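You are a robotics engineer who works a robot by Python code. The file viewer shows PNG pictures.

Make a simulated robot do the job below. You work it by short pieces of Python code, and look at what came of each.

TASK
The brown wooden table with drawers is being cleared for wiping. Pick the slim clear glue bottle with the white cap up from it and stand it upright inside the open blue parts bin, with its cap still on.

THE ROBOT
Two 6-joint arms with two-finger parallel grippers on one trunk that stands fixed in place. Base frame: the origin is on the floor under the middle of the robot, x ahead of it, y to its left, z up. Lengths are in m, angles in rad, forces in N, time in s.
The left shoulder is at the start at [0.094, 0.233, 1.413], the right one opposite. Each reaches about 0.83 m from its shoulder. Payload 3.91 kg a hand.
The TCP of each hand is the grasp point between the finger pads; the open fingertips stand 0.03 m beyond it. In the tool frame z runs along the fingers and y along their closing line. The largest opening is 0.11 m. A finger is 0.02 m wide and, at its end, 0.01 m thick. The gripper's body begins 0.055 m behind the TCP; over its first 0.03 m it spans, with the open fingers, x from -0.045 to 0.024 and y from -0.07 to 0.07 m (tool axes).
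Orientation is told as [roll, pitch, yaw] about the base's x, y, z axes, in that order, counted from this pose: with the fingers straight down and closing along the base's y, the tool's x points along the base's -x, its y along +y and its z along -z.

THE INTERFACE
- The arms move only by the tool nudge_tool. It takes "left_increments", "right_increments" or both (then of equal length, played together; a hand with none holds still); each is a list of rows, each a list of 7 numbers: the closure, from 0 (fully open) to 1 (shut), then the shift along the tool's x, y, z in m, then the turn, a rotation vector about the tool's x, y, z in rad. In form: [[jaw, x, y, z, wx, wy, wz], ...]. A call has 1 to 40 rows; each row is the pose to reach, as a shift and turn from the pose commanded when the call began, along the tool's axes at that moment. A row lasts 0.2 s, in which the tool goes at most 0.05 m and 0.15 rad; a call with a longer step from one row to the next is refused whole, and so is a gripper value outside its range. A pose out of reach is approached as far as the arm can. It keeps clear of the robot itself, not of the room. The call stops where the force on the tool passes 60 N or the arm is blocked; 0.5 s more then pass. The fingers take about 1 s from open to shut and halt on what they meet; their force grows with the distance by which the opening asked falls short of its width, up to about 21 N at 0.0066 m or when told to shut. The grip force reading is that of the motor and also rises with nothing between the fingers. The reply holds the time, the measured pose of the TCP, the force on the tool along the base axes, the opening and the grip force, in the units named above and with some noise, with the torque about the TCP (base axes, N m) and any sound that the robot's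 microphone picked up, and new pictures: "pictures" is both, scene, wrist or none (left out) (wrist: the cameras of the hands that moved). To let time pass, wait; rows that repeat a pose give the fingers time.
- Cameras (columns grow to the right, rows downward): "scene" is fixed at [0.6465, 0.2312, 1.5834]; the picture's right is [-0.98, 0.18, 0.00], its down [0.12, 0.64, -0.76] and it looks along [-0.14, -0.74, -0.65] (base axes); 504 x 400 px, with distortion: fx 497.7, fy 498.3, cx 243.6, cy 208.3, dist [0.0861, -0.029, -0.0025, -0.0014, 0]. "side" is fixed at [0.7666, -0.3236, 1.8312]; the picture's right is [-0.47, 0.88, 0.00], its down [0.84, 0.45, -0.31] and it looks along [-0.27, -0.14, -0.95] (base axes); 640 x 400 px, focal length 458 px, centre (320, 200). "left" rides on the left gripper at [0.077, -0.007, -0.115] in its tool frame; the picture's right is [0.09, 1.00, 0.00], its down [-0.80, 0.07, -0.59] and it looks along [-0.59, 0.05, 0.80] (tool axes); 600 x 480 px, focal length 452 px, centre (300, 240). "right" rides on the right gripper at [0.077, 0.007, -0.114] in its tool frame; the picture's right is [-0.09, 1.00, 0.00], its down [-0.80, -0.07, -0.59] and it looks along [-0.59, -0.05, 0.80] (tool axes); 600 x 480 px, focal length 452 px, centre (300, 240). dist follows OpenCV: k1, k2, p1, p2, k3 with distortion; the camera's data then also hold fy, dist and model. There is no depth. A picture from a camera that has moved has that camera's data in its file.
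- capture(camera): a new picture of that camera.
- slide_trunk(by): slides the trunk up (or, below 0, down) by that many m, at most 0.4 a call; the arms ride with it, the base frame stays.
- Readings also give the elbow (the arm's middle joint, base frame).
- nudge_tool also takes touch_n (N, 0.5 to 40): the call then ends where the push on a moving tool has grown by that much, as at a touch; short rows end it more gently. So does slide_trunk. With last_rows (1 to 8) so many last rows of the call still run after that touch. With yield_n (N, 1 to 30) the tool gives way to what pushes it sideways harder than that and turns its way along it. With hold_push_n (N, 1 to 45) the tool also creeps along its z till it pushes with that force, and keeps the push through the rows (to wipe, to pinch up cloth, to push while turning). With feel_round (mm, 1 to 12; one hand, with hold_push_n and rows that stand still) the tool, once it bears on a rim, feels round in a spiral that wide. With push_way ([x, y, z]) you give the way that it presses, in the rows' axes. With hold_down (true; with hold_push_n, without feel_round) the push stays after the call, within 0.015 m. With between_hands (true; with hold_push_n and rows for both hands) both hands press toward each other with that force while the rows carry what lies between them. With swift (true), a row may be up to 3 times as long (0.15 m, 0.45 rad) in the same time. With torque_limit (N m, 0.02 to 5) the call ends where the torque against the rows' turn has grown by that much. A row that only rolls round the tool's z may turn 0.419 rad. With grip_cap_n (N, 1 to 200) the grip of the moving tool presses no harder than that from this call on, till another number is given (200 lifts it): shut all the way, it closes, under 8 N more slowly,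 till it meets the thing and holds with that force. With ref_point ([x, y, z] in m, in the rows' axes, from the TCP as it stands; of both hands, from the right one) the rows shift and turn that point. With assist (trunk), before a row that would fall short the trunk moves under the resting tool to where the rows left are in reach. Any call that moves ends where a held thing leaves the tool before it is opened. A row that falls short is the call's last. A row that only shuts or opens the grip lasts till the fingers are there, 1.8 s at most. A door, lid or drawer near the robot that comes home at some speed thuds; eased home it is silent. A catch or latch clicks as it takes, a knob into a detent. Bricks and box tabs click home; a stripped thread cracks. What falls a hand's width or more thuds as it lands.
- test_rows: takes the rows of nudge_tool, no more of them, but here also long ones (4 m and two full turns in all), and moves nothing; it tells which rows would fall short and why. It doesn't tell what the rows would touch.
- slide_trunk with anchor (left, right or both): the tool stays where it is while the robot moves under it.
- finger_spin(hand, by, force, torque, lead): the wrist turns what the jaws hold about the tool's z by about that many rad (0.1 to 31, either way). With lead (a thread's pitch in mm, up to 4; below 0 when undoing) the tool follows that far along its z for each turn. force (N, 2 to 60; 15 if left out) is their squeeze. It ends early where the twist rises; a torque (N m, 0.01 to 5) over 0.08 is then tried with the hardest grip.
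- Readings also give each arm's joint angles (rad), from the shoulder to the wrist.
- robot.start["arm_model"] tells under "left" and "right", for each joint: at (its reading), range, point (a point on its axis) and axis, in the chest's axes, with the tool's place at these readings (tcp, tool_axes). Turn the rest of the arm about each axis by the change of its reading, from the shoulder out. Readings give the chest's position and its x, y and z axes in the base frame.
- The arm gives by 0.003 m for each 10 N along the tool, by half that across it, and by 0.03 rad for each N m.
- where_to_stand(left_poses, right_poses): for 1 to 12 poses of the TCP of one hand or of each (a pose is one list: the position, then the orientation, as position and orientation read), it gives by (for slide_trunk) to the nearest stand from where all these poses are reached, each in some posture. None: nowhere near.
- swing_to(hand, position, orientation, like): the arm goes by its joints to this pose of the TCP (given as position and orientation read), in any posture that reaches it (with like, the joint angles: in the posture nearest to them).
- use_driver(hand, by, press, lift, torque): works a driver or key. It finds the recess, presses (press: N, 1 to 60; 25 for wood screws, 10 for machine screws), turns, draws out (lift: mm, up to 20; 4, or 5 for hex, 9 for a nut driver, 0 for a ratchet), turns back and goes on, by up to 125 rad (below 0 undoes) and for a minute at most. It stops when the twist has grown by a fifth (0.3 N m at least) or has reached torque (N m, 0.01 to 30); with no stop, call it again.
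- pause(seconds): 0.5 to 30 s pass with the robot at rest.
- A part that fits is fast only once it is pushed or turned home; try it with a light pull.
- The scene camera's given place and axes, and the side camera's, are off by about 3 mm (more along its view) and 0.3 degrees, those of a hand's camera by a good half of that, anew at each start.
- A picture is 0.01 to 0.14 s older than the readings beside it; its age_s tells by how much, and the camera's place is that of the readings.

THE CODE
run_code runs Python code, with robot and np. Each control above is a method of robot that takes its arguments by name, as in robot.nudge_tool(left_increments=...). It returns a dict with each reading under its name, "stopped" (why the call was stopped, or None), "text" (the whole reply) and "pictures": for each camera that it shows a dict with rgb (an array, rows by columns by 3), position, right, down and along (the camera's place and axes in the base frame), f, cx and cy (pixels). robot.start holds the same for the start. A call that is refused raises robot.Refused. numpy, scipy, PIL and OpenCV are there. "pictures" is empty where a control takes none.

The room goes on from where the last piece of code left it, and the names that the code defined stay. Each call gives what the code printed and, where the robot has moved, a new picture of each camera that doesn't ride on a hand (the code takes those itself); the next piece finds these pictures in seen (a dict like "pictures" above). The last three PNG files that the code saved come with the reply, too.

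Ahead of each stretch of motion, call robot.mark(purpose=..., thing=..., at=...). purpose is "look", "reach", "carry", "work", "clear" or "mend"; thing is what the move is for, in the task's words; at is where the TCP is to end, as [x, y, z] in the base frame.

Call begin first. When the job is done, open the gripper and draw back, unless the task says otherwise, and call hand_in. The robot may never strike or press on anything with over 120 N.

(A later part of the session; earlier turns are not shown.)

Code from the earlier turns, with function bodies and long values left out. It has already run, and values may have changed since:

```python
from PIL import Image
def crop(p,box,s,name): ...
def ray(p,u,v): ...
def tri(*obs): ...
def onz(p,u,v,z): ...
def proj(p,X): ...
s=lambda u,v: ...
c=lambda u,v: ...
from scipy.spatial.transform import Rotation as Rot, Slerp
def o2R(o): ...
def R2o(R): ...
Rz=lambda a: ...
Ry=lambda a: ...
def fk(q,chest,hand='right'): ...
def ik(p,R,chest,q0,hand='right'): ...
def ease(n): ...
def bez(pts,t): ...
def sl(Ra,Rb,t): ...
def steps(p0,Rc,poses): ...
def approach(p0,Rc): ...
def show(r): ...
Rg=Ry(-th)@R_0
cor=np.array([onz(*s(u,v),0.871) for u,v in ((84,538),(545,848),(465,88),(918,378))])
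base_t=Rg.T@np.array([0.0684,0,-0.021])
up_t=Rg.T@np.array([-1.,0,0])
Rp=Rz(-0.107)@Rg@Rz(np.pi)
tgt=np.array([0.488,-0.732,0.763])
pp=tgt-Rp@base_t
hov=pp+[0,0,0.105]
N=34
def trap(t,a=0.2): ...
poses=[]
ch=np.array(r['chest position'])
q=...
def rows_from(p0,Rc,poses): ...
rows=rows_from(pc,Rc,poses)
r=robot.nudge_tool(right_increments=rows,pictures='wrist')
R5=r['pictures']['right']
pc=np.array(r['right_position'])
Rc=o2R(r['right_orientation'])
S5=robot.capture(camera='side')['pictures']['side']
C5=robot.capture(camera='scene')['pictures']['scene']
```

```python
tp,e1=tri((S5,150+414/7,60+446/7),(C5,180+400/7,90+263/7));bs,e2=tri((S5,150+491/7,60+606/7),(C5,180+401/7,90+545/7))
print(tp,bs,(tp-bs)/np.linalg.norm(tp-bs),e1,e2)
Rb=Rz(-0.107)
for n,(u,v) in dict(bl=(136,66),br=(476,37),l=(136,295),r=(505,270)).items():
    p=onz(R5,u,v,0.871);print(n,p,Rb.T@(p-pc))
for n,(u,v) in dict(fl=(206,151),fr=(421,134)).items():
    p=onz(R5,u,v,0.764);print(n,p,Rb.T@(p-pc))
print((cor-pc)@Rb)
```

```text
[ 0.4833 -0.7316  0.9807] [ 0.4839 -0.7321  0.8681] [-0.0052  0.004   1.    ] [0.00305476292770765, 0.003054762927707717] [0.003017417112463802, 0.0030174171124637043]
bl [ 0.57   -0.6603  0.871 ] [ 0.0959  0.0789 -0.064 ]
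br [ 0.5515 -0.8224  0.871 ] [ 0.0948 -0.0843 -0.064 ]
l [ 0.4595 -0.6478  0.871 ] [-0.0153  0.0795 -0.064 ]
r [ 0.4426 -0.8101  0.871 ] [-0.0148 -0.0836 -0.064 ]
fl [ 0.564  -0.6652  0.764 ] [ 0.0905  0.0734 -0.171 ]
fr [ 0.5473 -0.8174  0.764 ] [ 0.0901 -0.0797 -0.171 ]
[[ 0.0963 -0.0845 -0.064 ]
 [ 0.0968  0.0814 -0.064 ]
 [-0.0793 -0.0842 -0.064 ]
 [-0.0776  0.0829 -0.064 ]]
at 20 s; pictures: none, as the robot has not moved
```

```python
p1=np.array([0.470,-0.7305,0.843])
robot.mark(purpose='carry',thing='glue bottle',at=[0.470,-0.7305,0.832])
poses=[(pc+(p1-pc)*t,sl(Rc,Rp,t),1) for t in ease(7)]
r=robot.nudge_tool(right_increments=rows_from(pc,Rc,poses));show(r)
if r['stopped'] is None and np.linalg.norm(r['right_force'])<3:
    poses=[(p1+[0,0,-0.0015*i],Rp,1) for i in range(1,12)]
    r=robot.nudge_tool(right_increments=rows_from(p1,Rp,poses),touch_n=2,pictures='wrist');show(r)
R6=robot.capture(camera='right')['pictures']['right'];crop(R6,(0,0,600,480),2,'a.png')
pc=np.array(r['right_position']);Rc=o2R(r['right_orientation']);print('up',Rc@up_t,'base',pc+Rc@base_t)
S6=robot.capture(camera='side')['pictures']['side'];C6=robot.capture(camera='scene')['pictures']['scene']
crop(S6,(150,60,290,210),7,'b.png');crop(C6,(180,90,320,230),7,'c.png')
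```

```text
time_s: 21.3
right_position: [0.4703, -0.7289, 0.8438]
right_orientation: [0.002, 0.788, 3.036]
right_force: [0.0, -0.2, 0.5]
right_torque: [0.0, -0.01, -0.03]
right_grip_width: 0.0172
right_grip_force: 12.4
right_joint angles: [0.066, 1.044, 0.0, 0.855, 1.724, -0.653, 2.26]
right_elbow: [0.1147, -0.5379, 1.0736]
right joints allow a turn about the tool's z of: [0.698, -5.236]
trunk travel left (down, up): [-0.741, 0.199]
chest position: [0.0037, -0.0033, 1.2456] 
left [0.5993, -0.0138, 0.958] None
time_s: 23.7
right_position: [0.4703, -0.7299, 0.8335]
right_orientation: [0.0, 0.788, 3.034]
right_force: [0.2, -0.3, 0.2]
right_torque: [-0.01, -0.05, -0.03]
right_grip_width: 0.0172
right_grip_force: 11.6
right_joint angles: [0.091, 1.021, 0.0, 0.799, 1.744, -0.656, 2.201]
right_elbow: [0.1257, -0.5327, 1.0681]
right joints allow a turn about the tool's z of: [0.698, -5.061]
trunk travel left (down, up): [-0.741, 0.199]
chest position: [0.0037, -0.0033, 1.2456]
stopped in row 10 (right hand): the force on the tool changed by as much as was asked; the commanded pose now lies on the row's line, as far along as the tool got 
left [0.5995, -0.0139, 0.958] stopped in row 10 (right hand): the force on the tool changed by as much as was asked; the commanded pose now lies on the row's line, as far along as the tool got
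up [-0.0026  0.0003  1.    ] base [ 0.4914 -0.7322  0.7652]
at 24 s; pictures: scene, side, a.png, b.png, c.png
```

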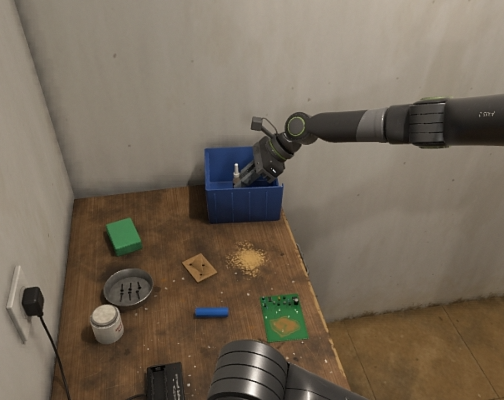

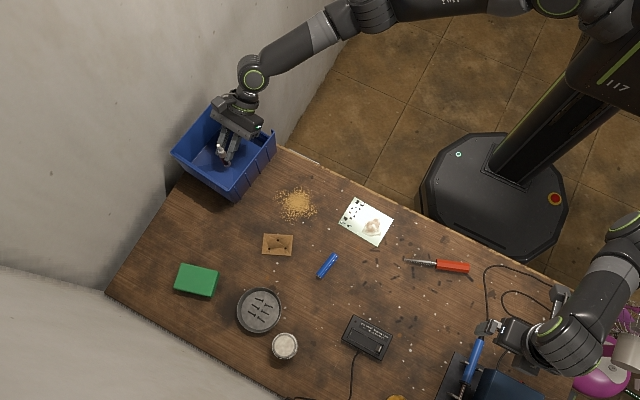

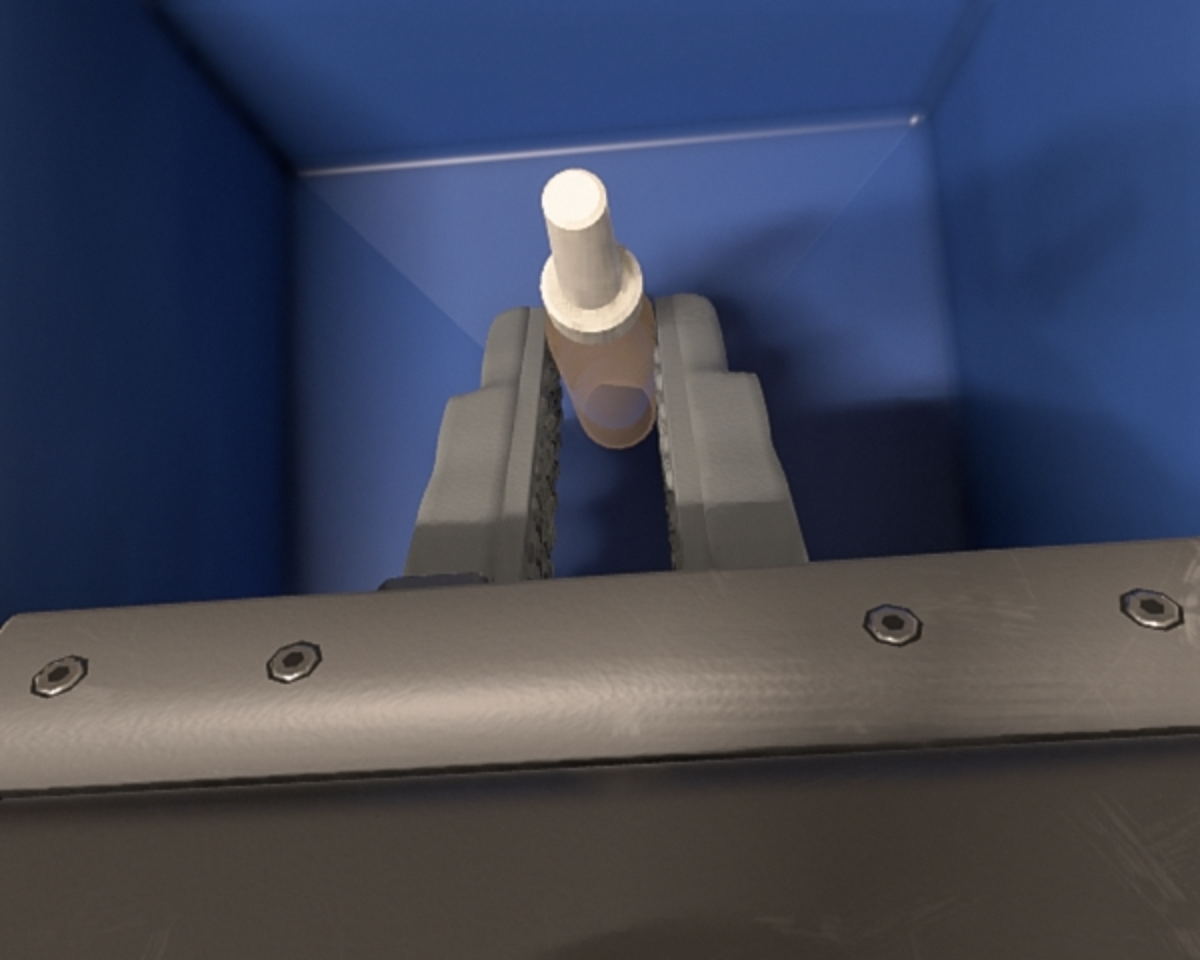

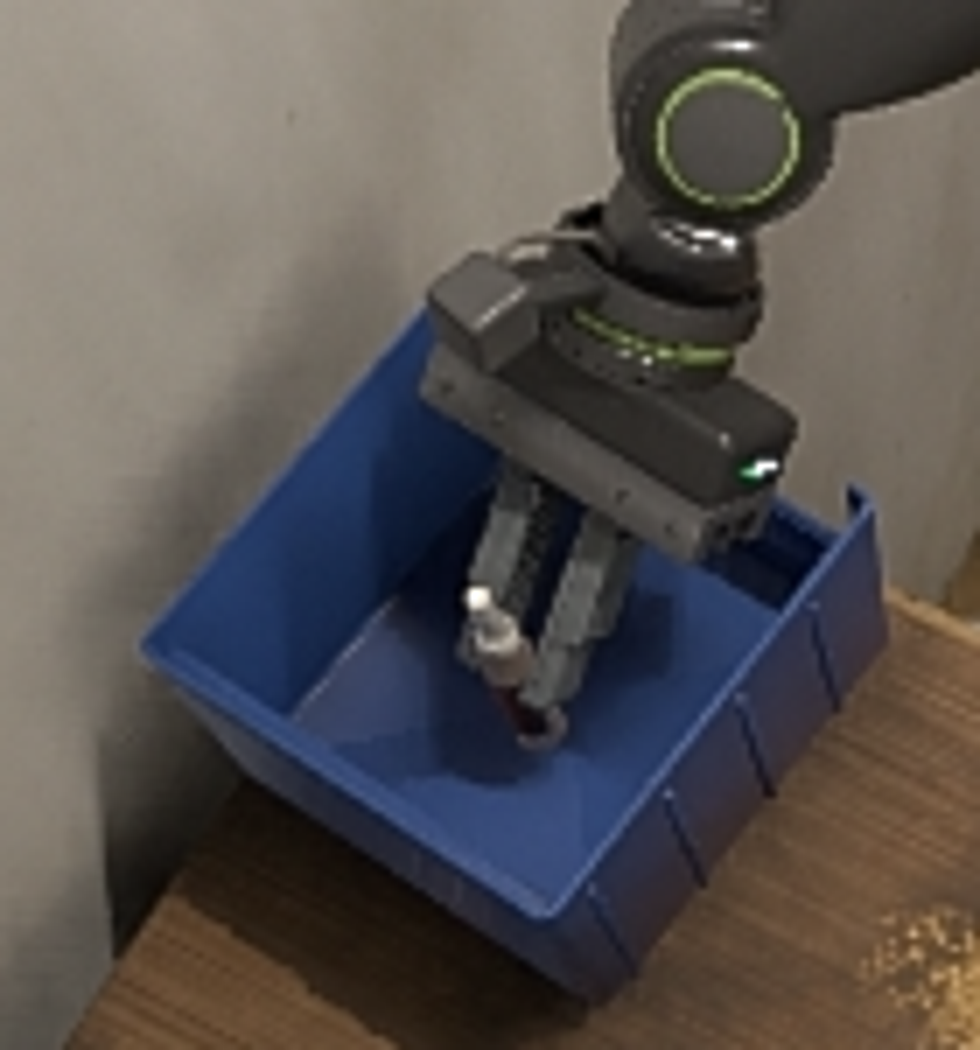

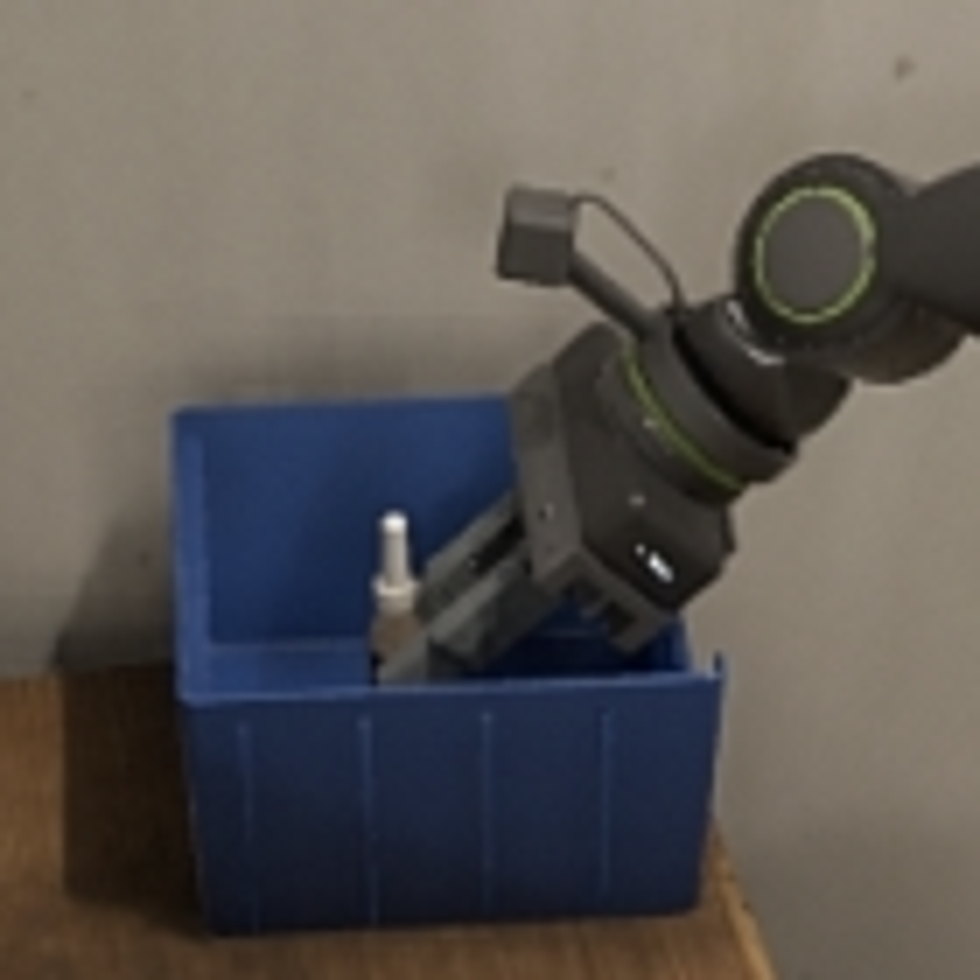

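```python
f1=tri((R5,418,135),(R6,457,60.3));f2=tri((R5,208,151),(R6,150.5,87.3));print(f1,f2)
gap=(pc+Rc@base_t)[2]-(f1[0][2]+f2[0][2])/2;print('gap',gap)
out=pc-0.075*Rp[:,2]+[0,0,0.10]
if gap<0.003:
    robot.mark(purpose='clear',thing='glue bottle',at=[float(x) for x in out])
    r=robot.nudge_tool(right_increments=[[j,0,0,0,0,0,0] for j in (0.81,0.73,0.62)],pictures='wrist');show(r)
    R7=r['pictures']['right'];crop(R7,(0,0,600,480),2,'a.png')
```

```text
(array([ 0.5481, -0.816 ,  0.7609]), [7.22020002201454e-05, 7.220200022019349e-05]) (array([ 0.5654, -0.6656,  0.7595]), [0.00016665123626450563, 0.00016665123626425016])
gap 0.004942681572890684
at 24 s; pictures: none, as the robot has not moved
```

```python
def tile(p,u,v,h=20,s=12):
    a=np.asarray(p['rgb'])[v-h:v+h,u-h:u+h].astype(float);a=(a-a.min())/(a.max()-a.min())*255
    return np.asarray(Image.fromarray(a.astype(np.uint8)).resize((2*h*s,2*h*s),Image.BICUBIC))
Image.fromarray(np.vstack([np.hstack([tile(R5,208,151),tile(R5,418,135)]),np.hstack([tile(R6,150,87),tile(R6,457,60)])])).save('a.png')
caps=[robot.capture(camera='right')['pictures']['right'] for i in range(8)]
print(R5['position'],R6['position'],np.mean([c_['position'] for c_ in caps],0),np.std([c_['position'] for c_ in caps],axis=0))
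sc=[robot.capture(camera='side')['pictures']['side'] for i in range(8)]
av={'rgb':np.mean([c_['rgb'] for c_ in sc],0)}
Image.fromarray(tile(av,225,160,20,22)).save('b.png')
```

```text
[ 0.4393 -0.7321  1.0711] [ 0.4421 -0.7344  0.9676] [ 0.4421 -0.7344  0.9676] [0. 0. 0.]
at 24 s; pictures: a.png, b.png
```

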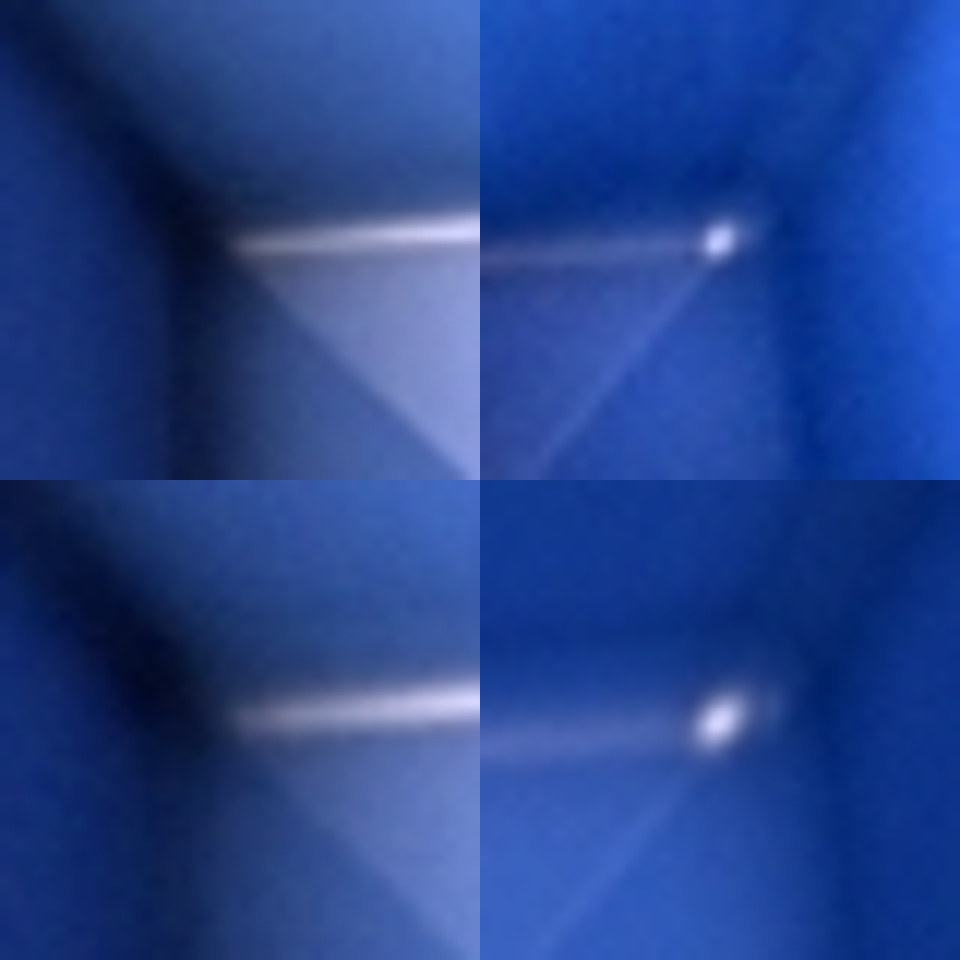

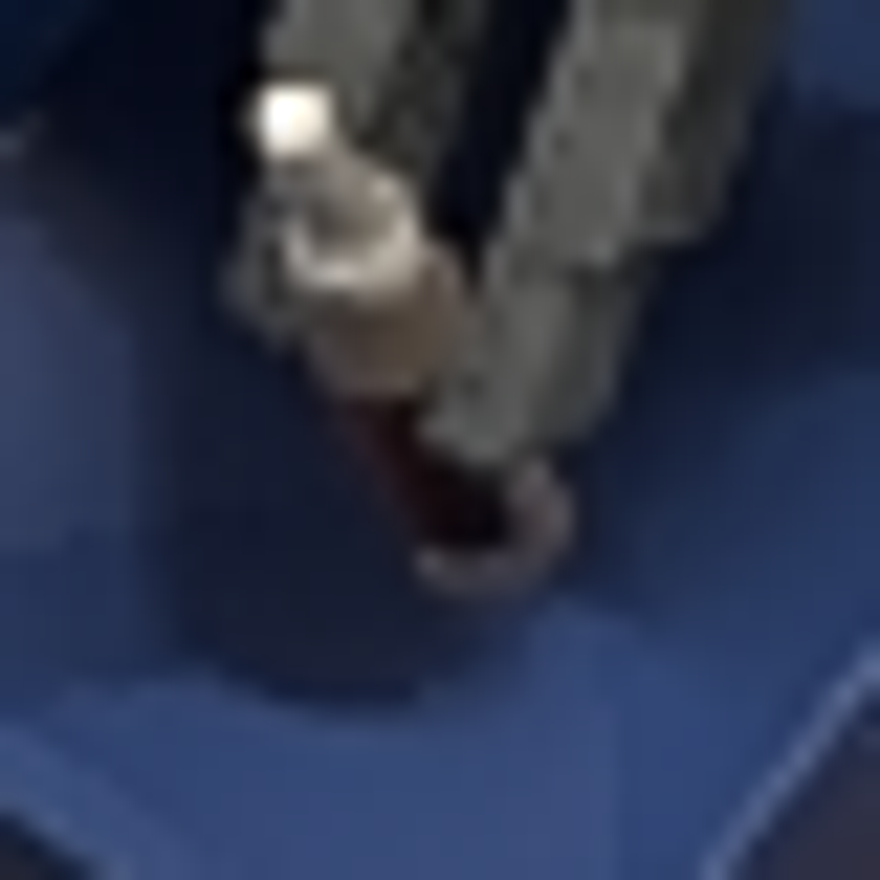

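```python
r=robot.pause(seconds=1.0);show(r)
```

```text
time_s: 24.7
right_position: [0.4702, -0.7299, 0.8335]
right_orientation: [0.0, 0.788, 3.036]
right_force: [-0.2, 0.0, -0.3]
right_mean force: [0.23, -0.09, 0.17]
right_torque: [-0.01, 0.01, 0.01]
right_grip_width: 0.0172
right_grip_force: 12.4
right_joint angles: [0.091, 1.021, 0.0, 0.801, 1.742, -0.656, 2.201]
right_elbow: [0.1257, -0.5327, 1.0681]
trunk travel left (down, up): [-0.741, 0.199]
chest position: [0.0037, -0.0033, 1.2456] 
left [0.5993, -0.0138, 0.9579] None
at 25 s; pictures: scene, side
```

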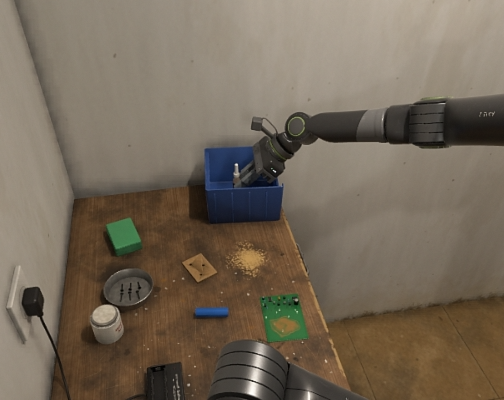

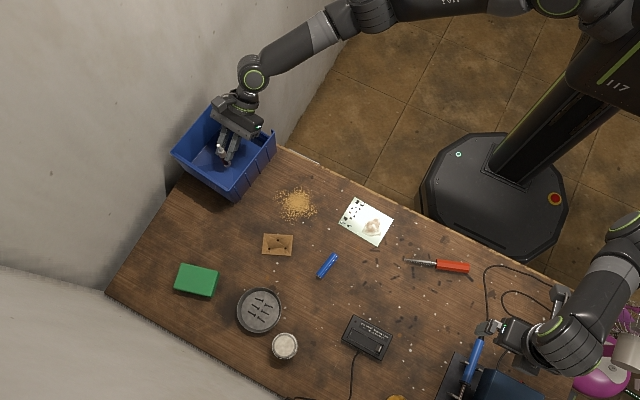

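```python
robot.mark(purpose='clear',thing='glue bottle',at=[float(x) for x in out])
r=robot.nudge_tool(right_increments=[[j,0,0,0,0,0,0] for j in (0.81,0.77,0.70,0.62)],pictures='wrist');show(r)
R7=r['pictures']['right'];crop(R7,(0,0,600,480),2,'a.png')
```

```text
time_s: 26.5
right_position: [0.4703, -0.7296, 0.8334]
right_orientation: [0.004, 0.783, 3.033]
right_force: [0.4, 0.4, -0.3]
right_mean force: [-0.03, -0.03, 0.03]
right_torque: [-0.01, 0.0, 0.03]
right_grip_width: 0.0421
right_grip_force: 0.0
right_joint angles: [0.087, 1.021, 0.0, 0.812, 1.719, -0.649, 2.231]
right_elbow: [0.1253, -0.5319, 1.0657]
right joints allow a turn about the tool's z of: [0.698, -5.061]
trunk travel left (down, up): [-0.741, 0.199]
chest position: [0.0037, -0.0032, 1.2456] 
left [0.5993, -0.0138, 0.9579] None
at 27 s; pictures: scene, side, a.png
```

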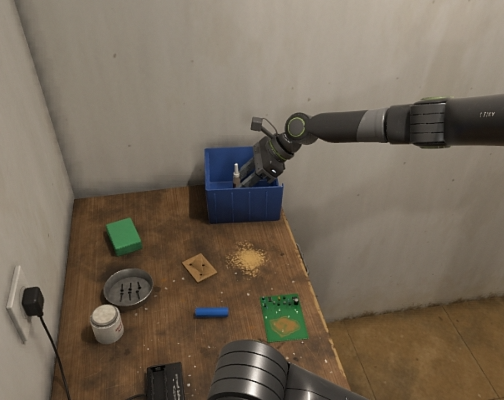

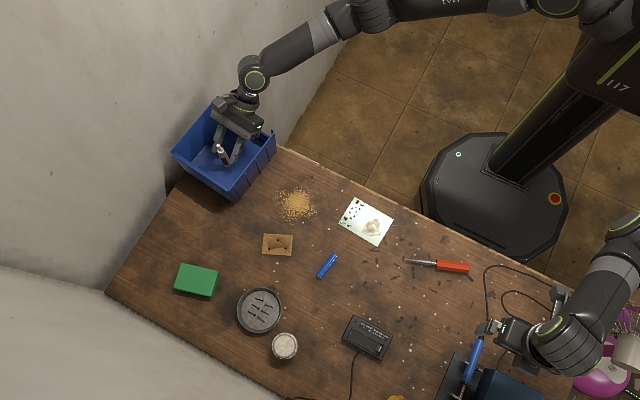

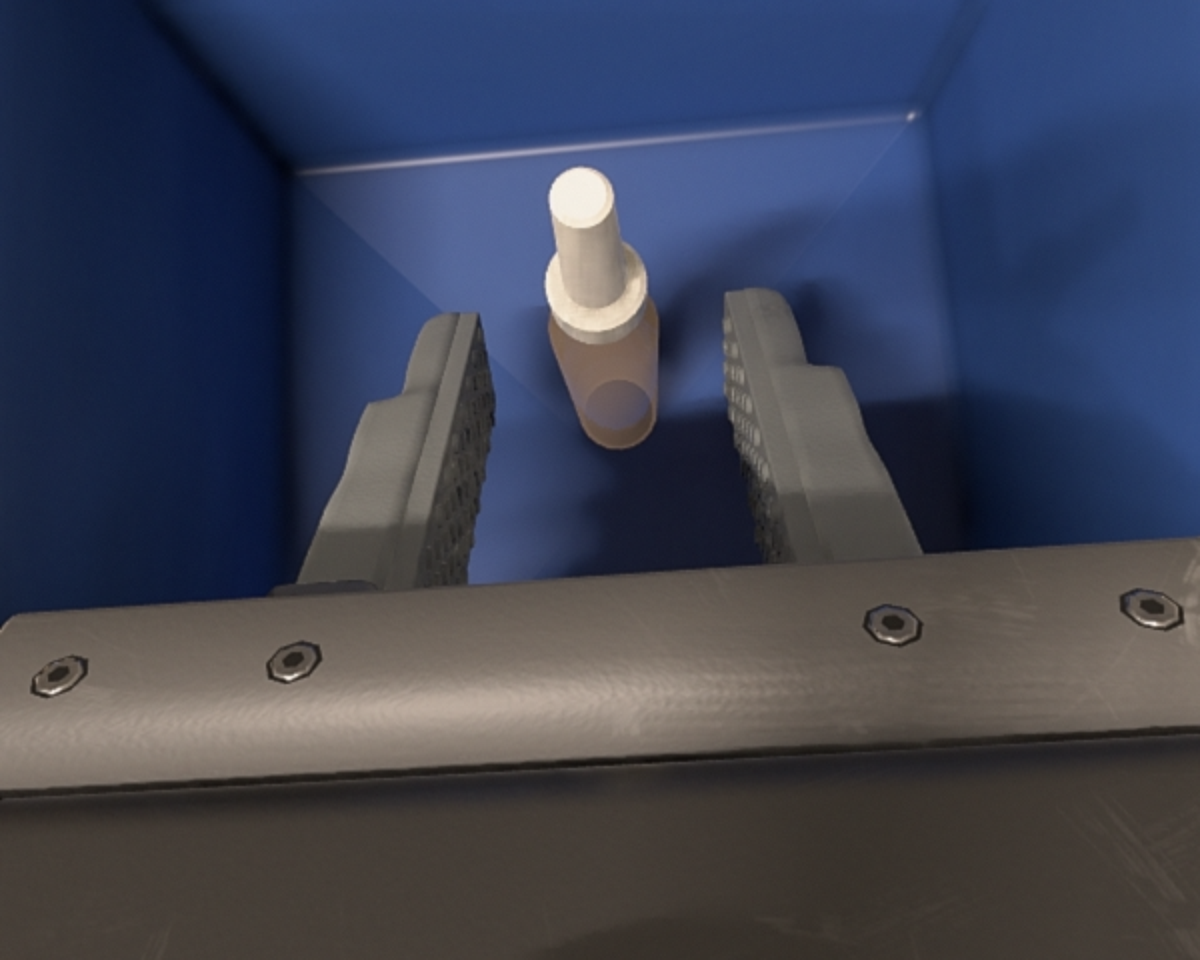

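```python
pc=np.array(r['right_position']);Rc=o2R(r['right_orientation'])
poses=[]
for t in ease(12):
    p=bez([pc,pc-0.06*Rp[:,2]+[0,0,0.01],out],t)
    poses.append((p,Rc,0.62*float(np.clip((out[2]-p[2])/(out[2]-0.93),0,1))))
r=robot.nudge_tool(right_increments=rows_from(pc,Rc,poses),pictures='wrist');show(r)
crop(r['pictures']['right'],(0,0,600,480),2,'a.png')
S8=robot.capture(camera='side')['pictures']['side'];C8=robot.capture(camera='scene')['pictures']['scene']
crop(S8,(150,60,290,210),7,'b.png');crop(C8,(180,90,320,230),7,'c.png')
```

```text
time_s: 29.8
right_position: [0.4165, -0.7235, 0.9857]
right_orientation: [0.008, 0.782, 3.035]
right_force: [-0.5, -0.1, -0.2]
right_torque: [-0.01, 0.01, 0.01]
right_grip_width: 0.1099
right_grip_force: 0.1
right_joint angles: [-0.51, 1.578, 0.0, 1.333, 2.286, -0.393, 2.41]
right_elbow: [0.05, -0.5829, 1.25]
right joints allow a turn about the tool's z of: [0.524, -5.411]
trunk travel left (down, up): [-0.741, 0.199]
chest position: [0.0033, -0.0034, 1.2456] 
left [0.5993, -0.0138, 0.958] None
at 30 s; pictures: scene, side, a.png, b.png, c.png
```

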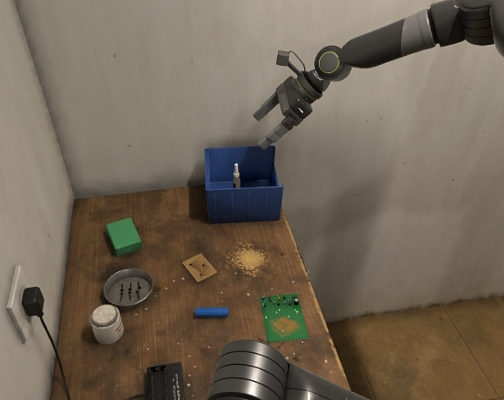

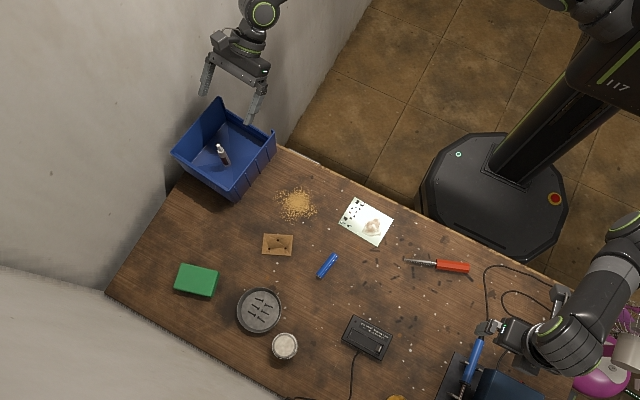

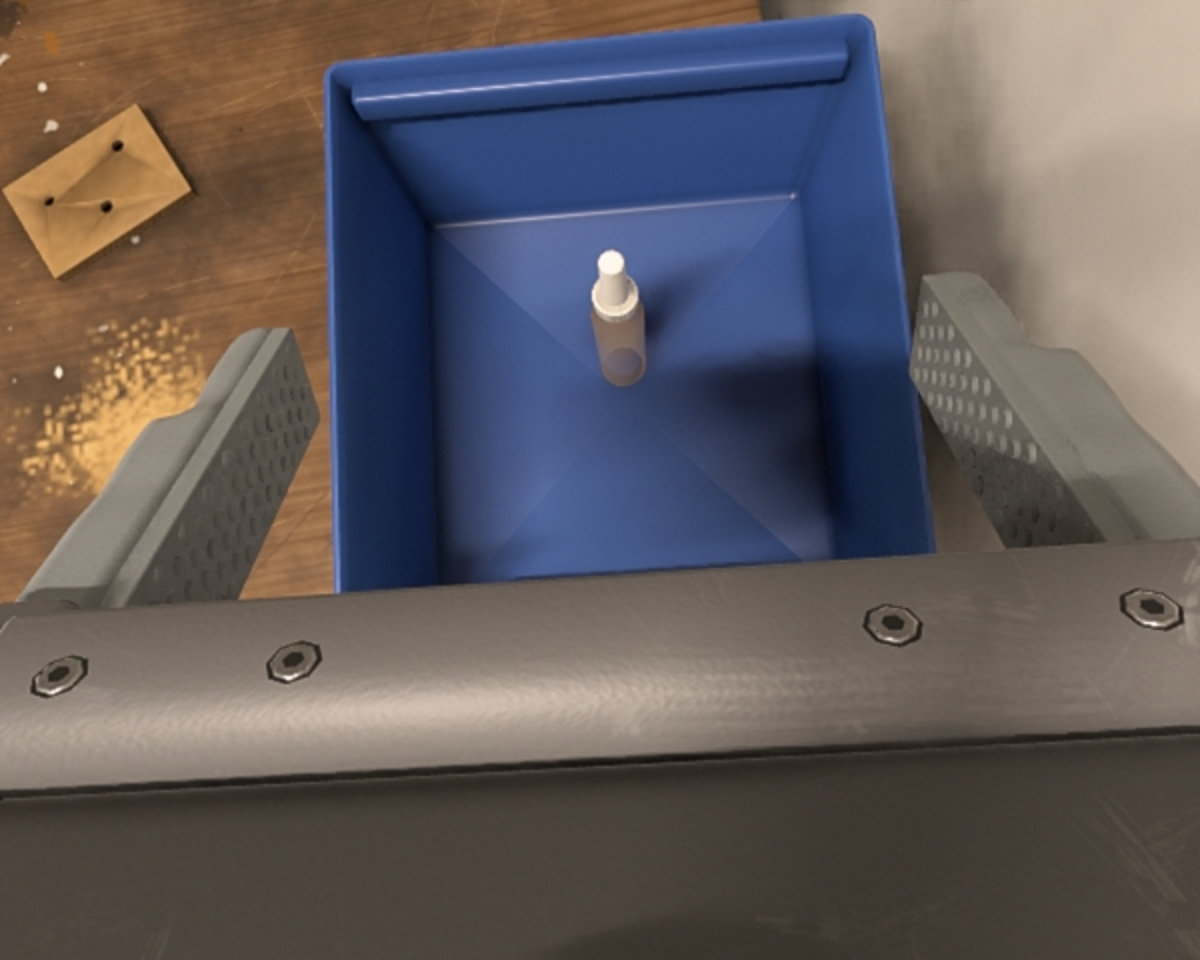

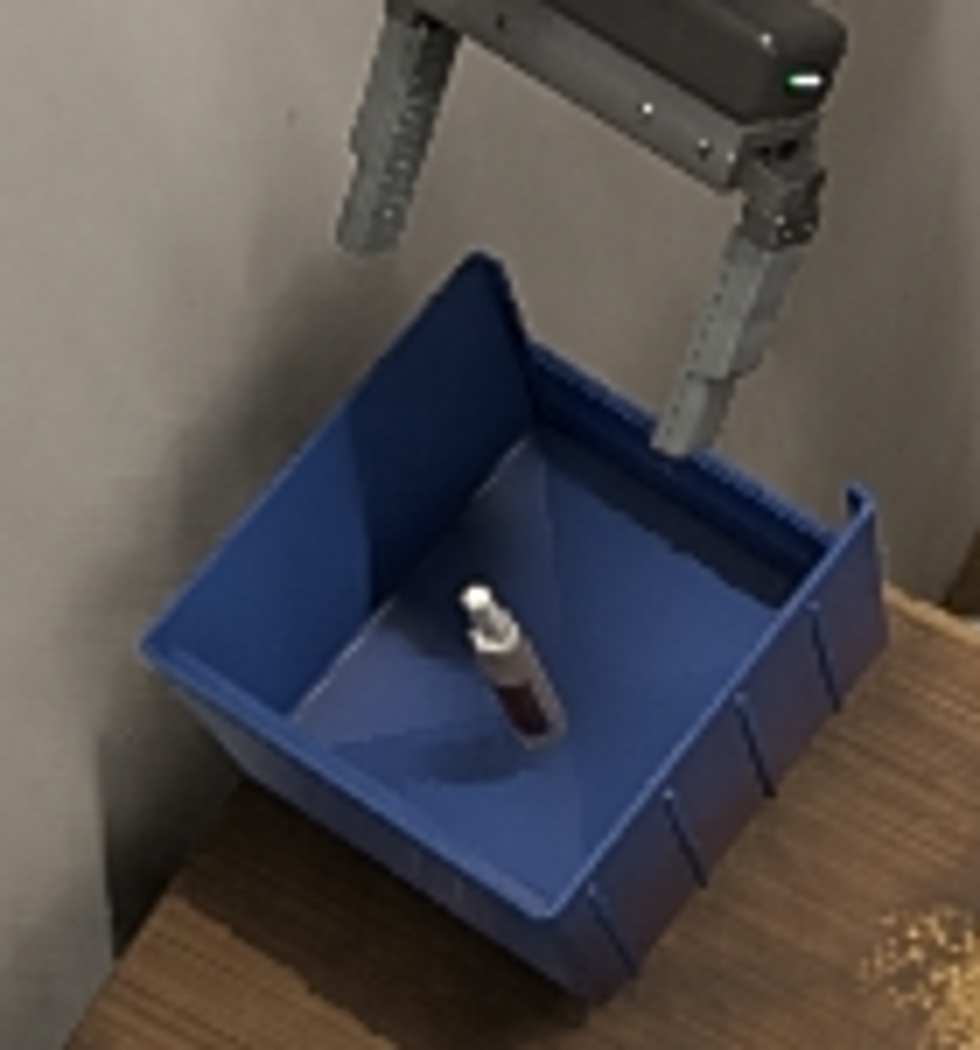

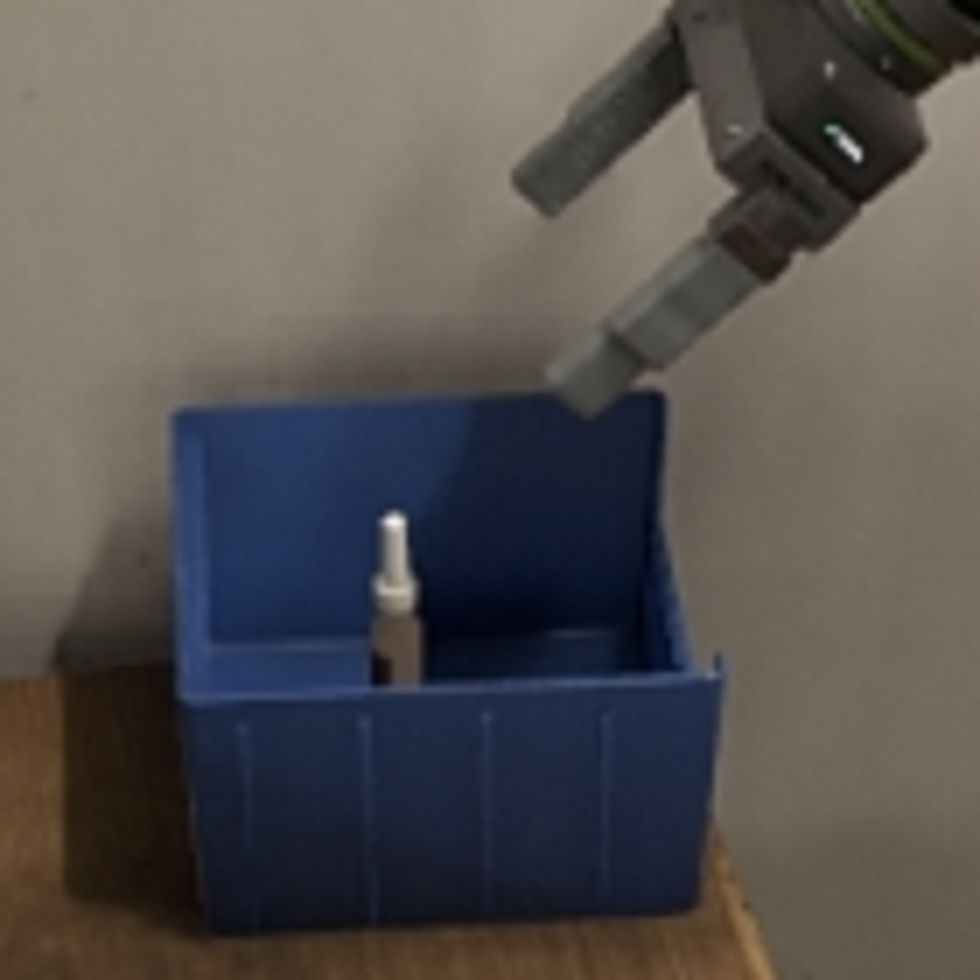

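Request:
hand_in()

```text
Handed in.
```

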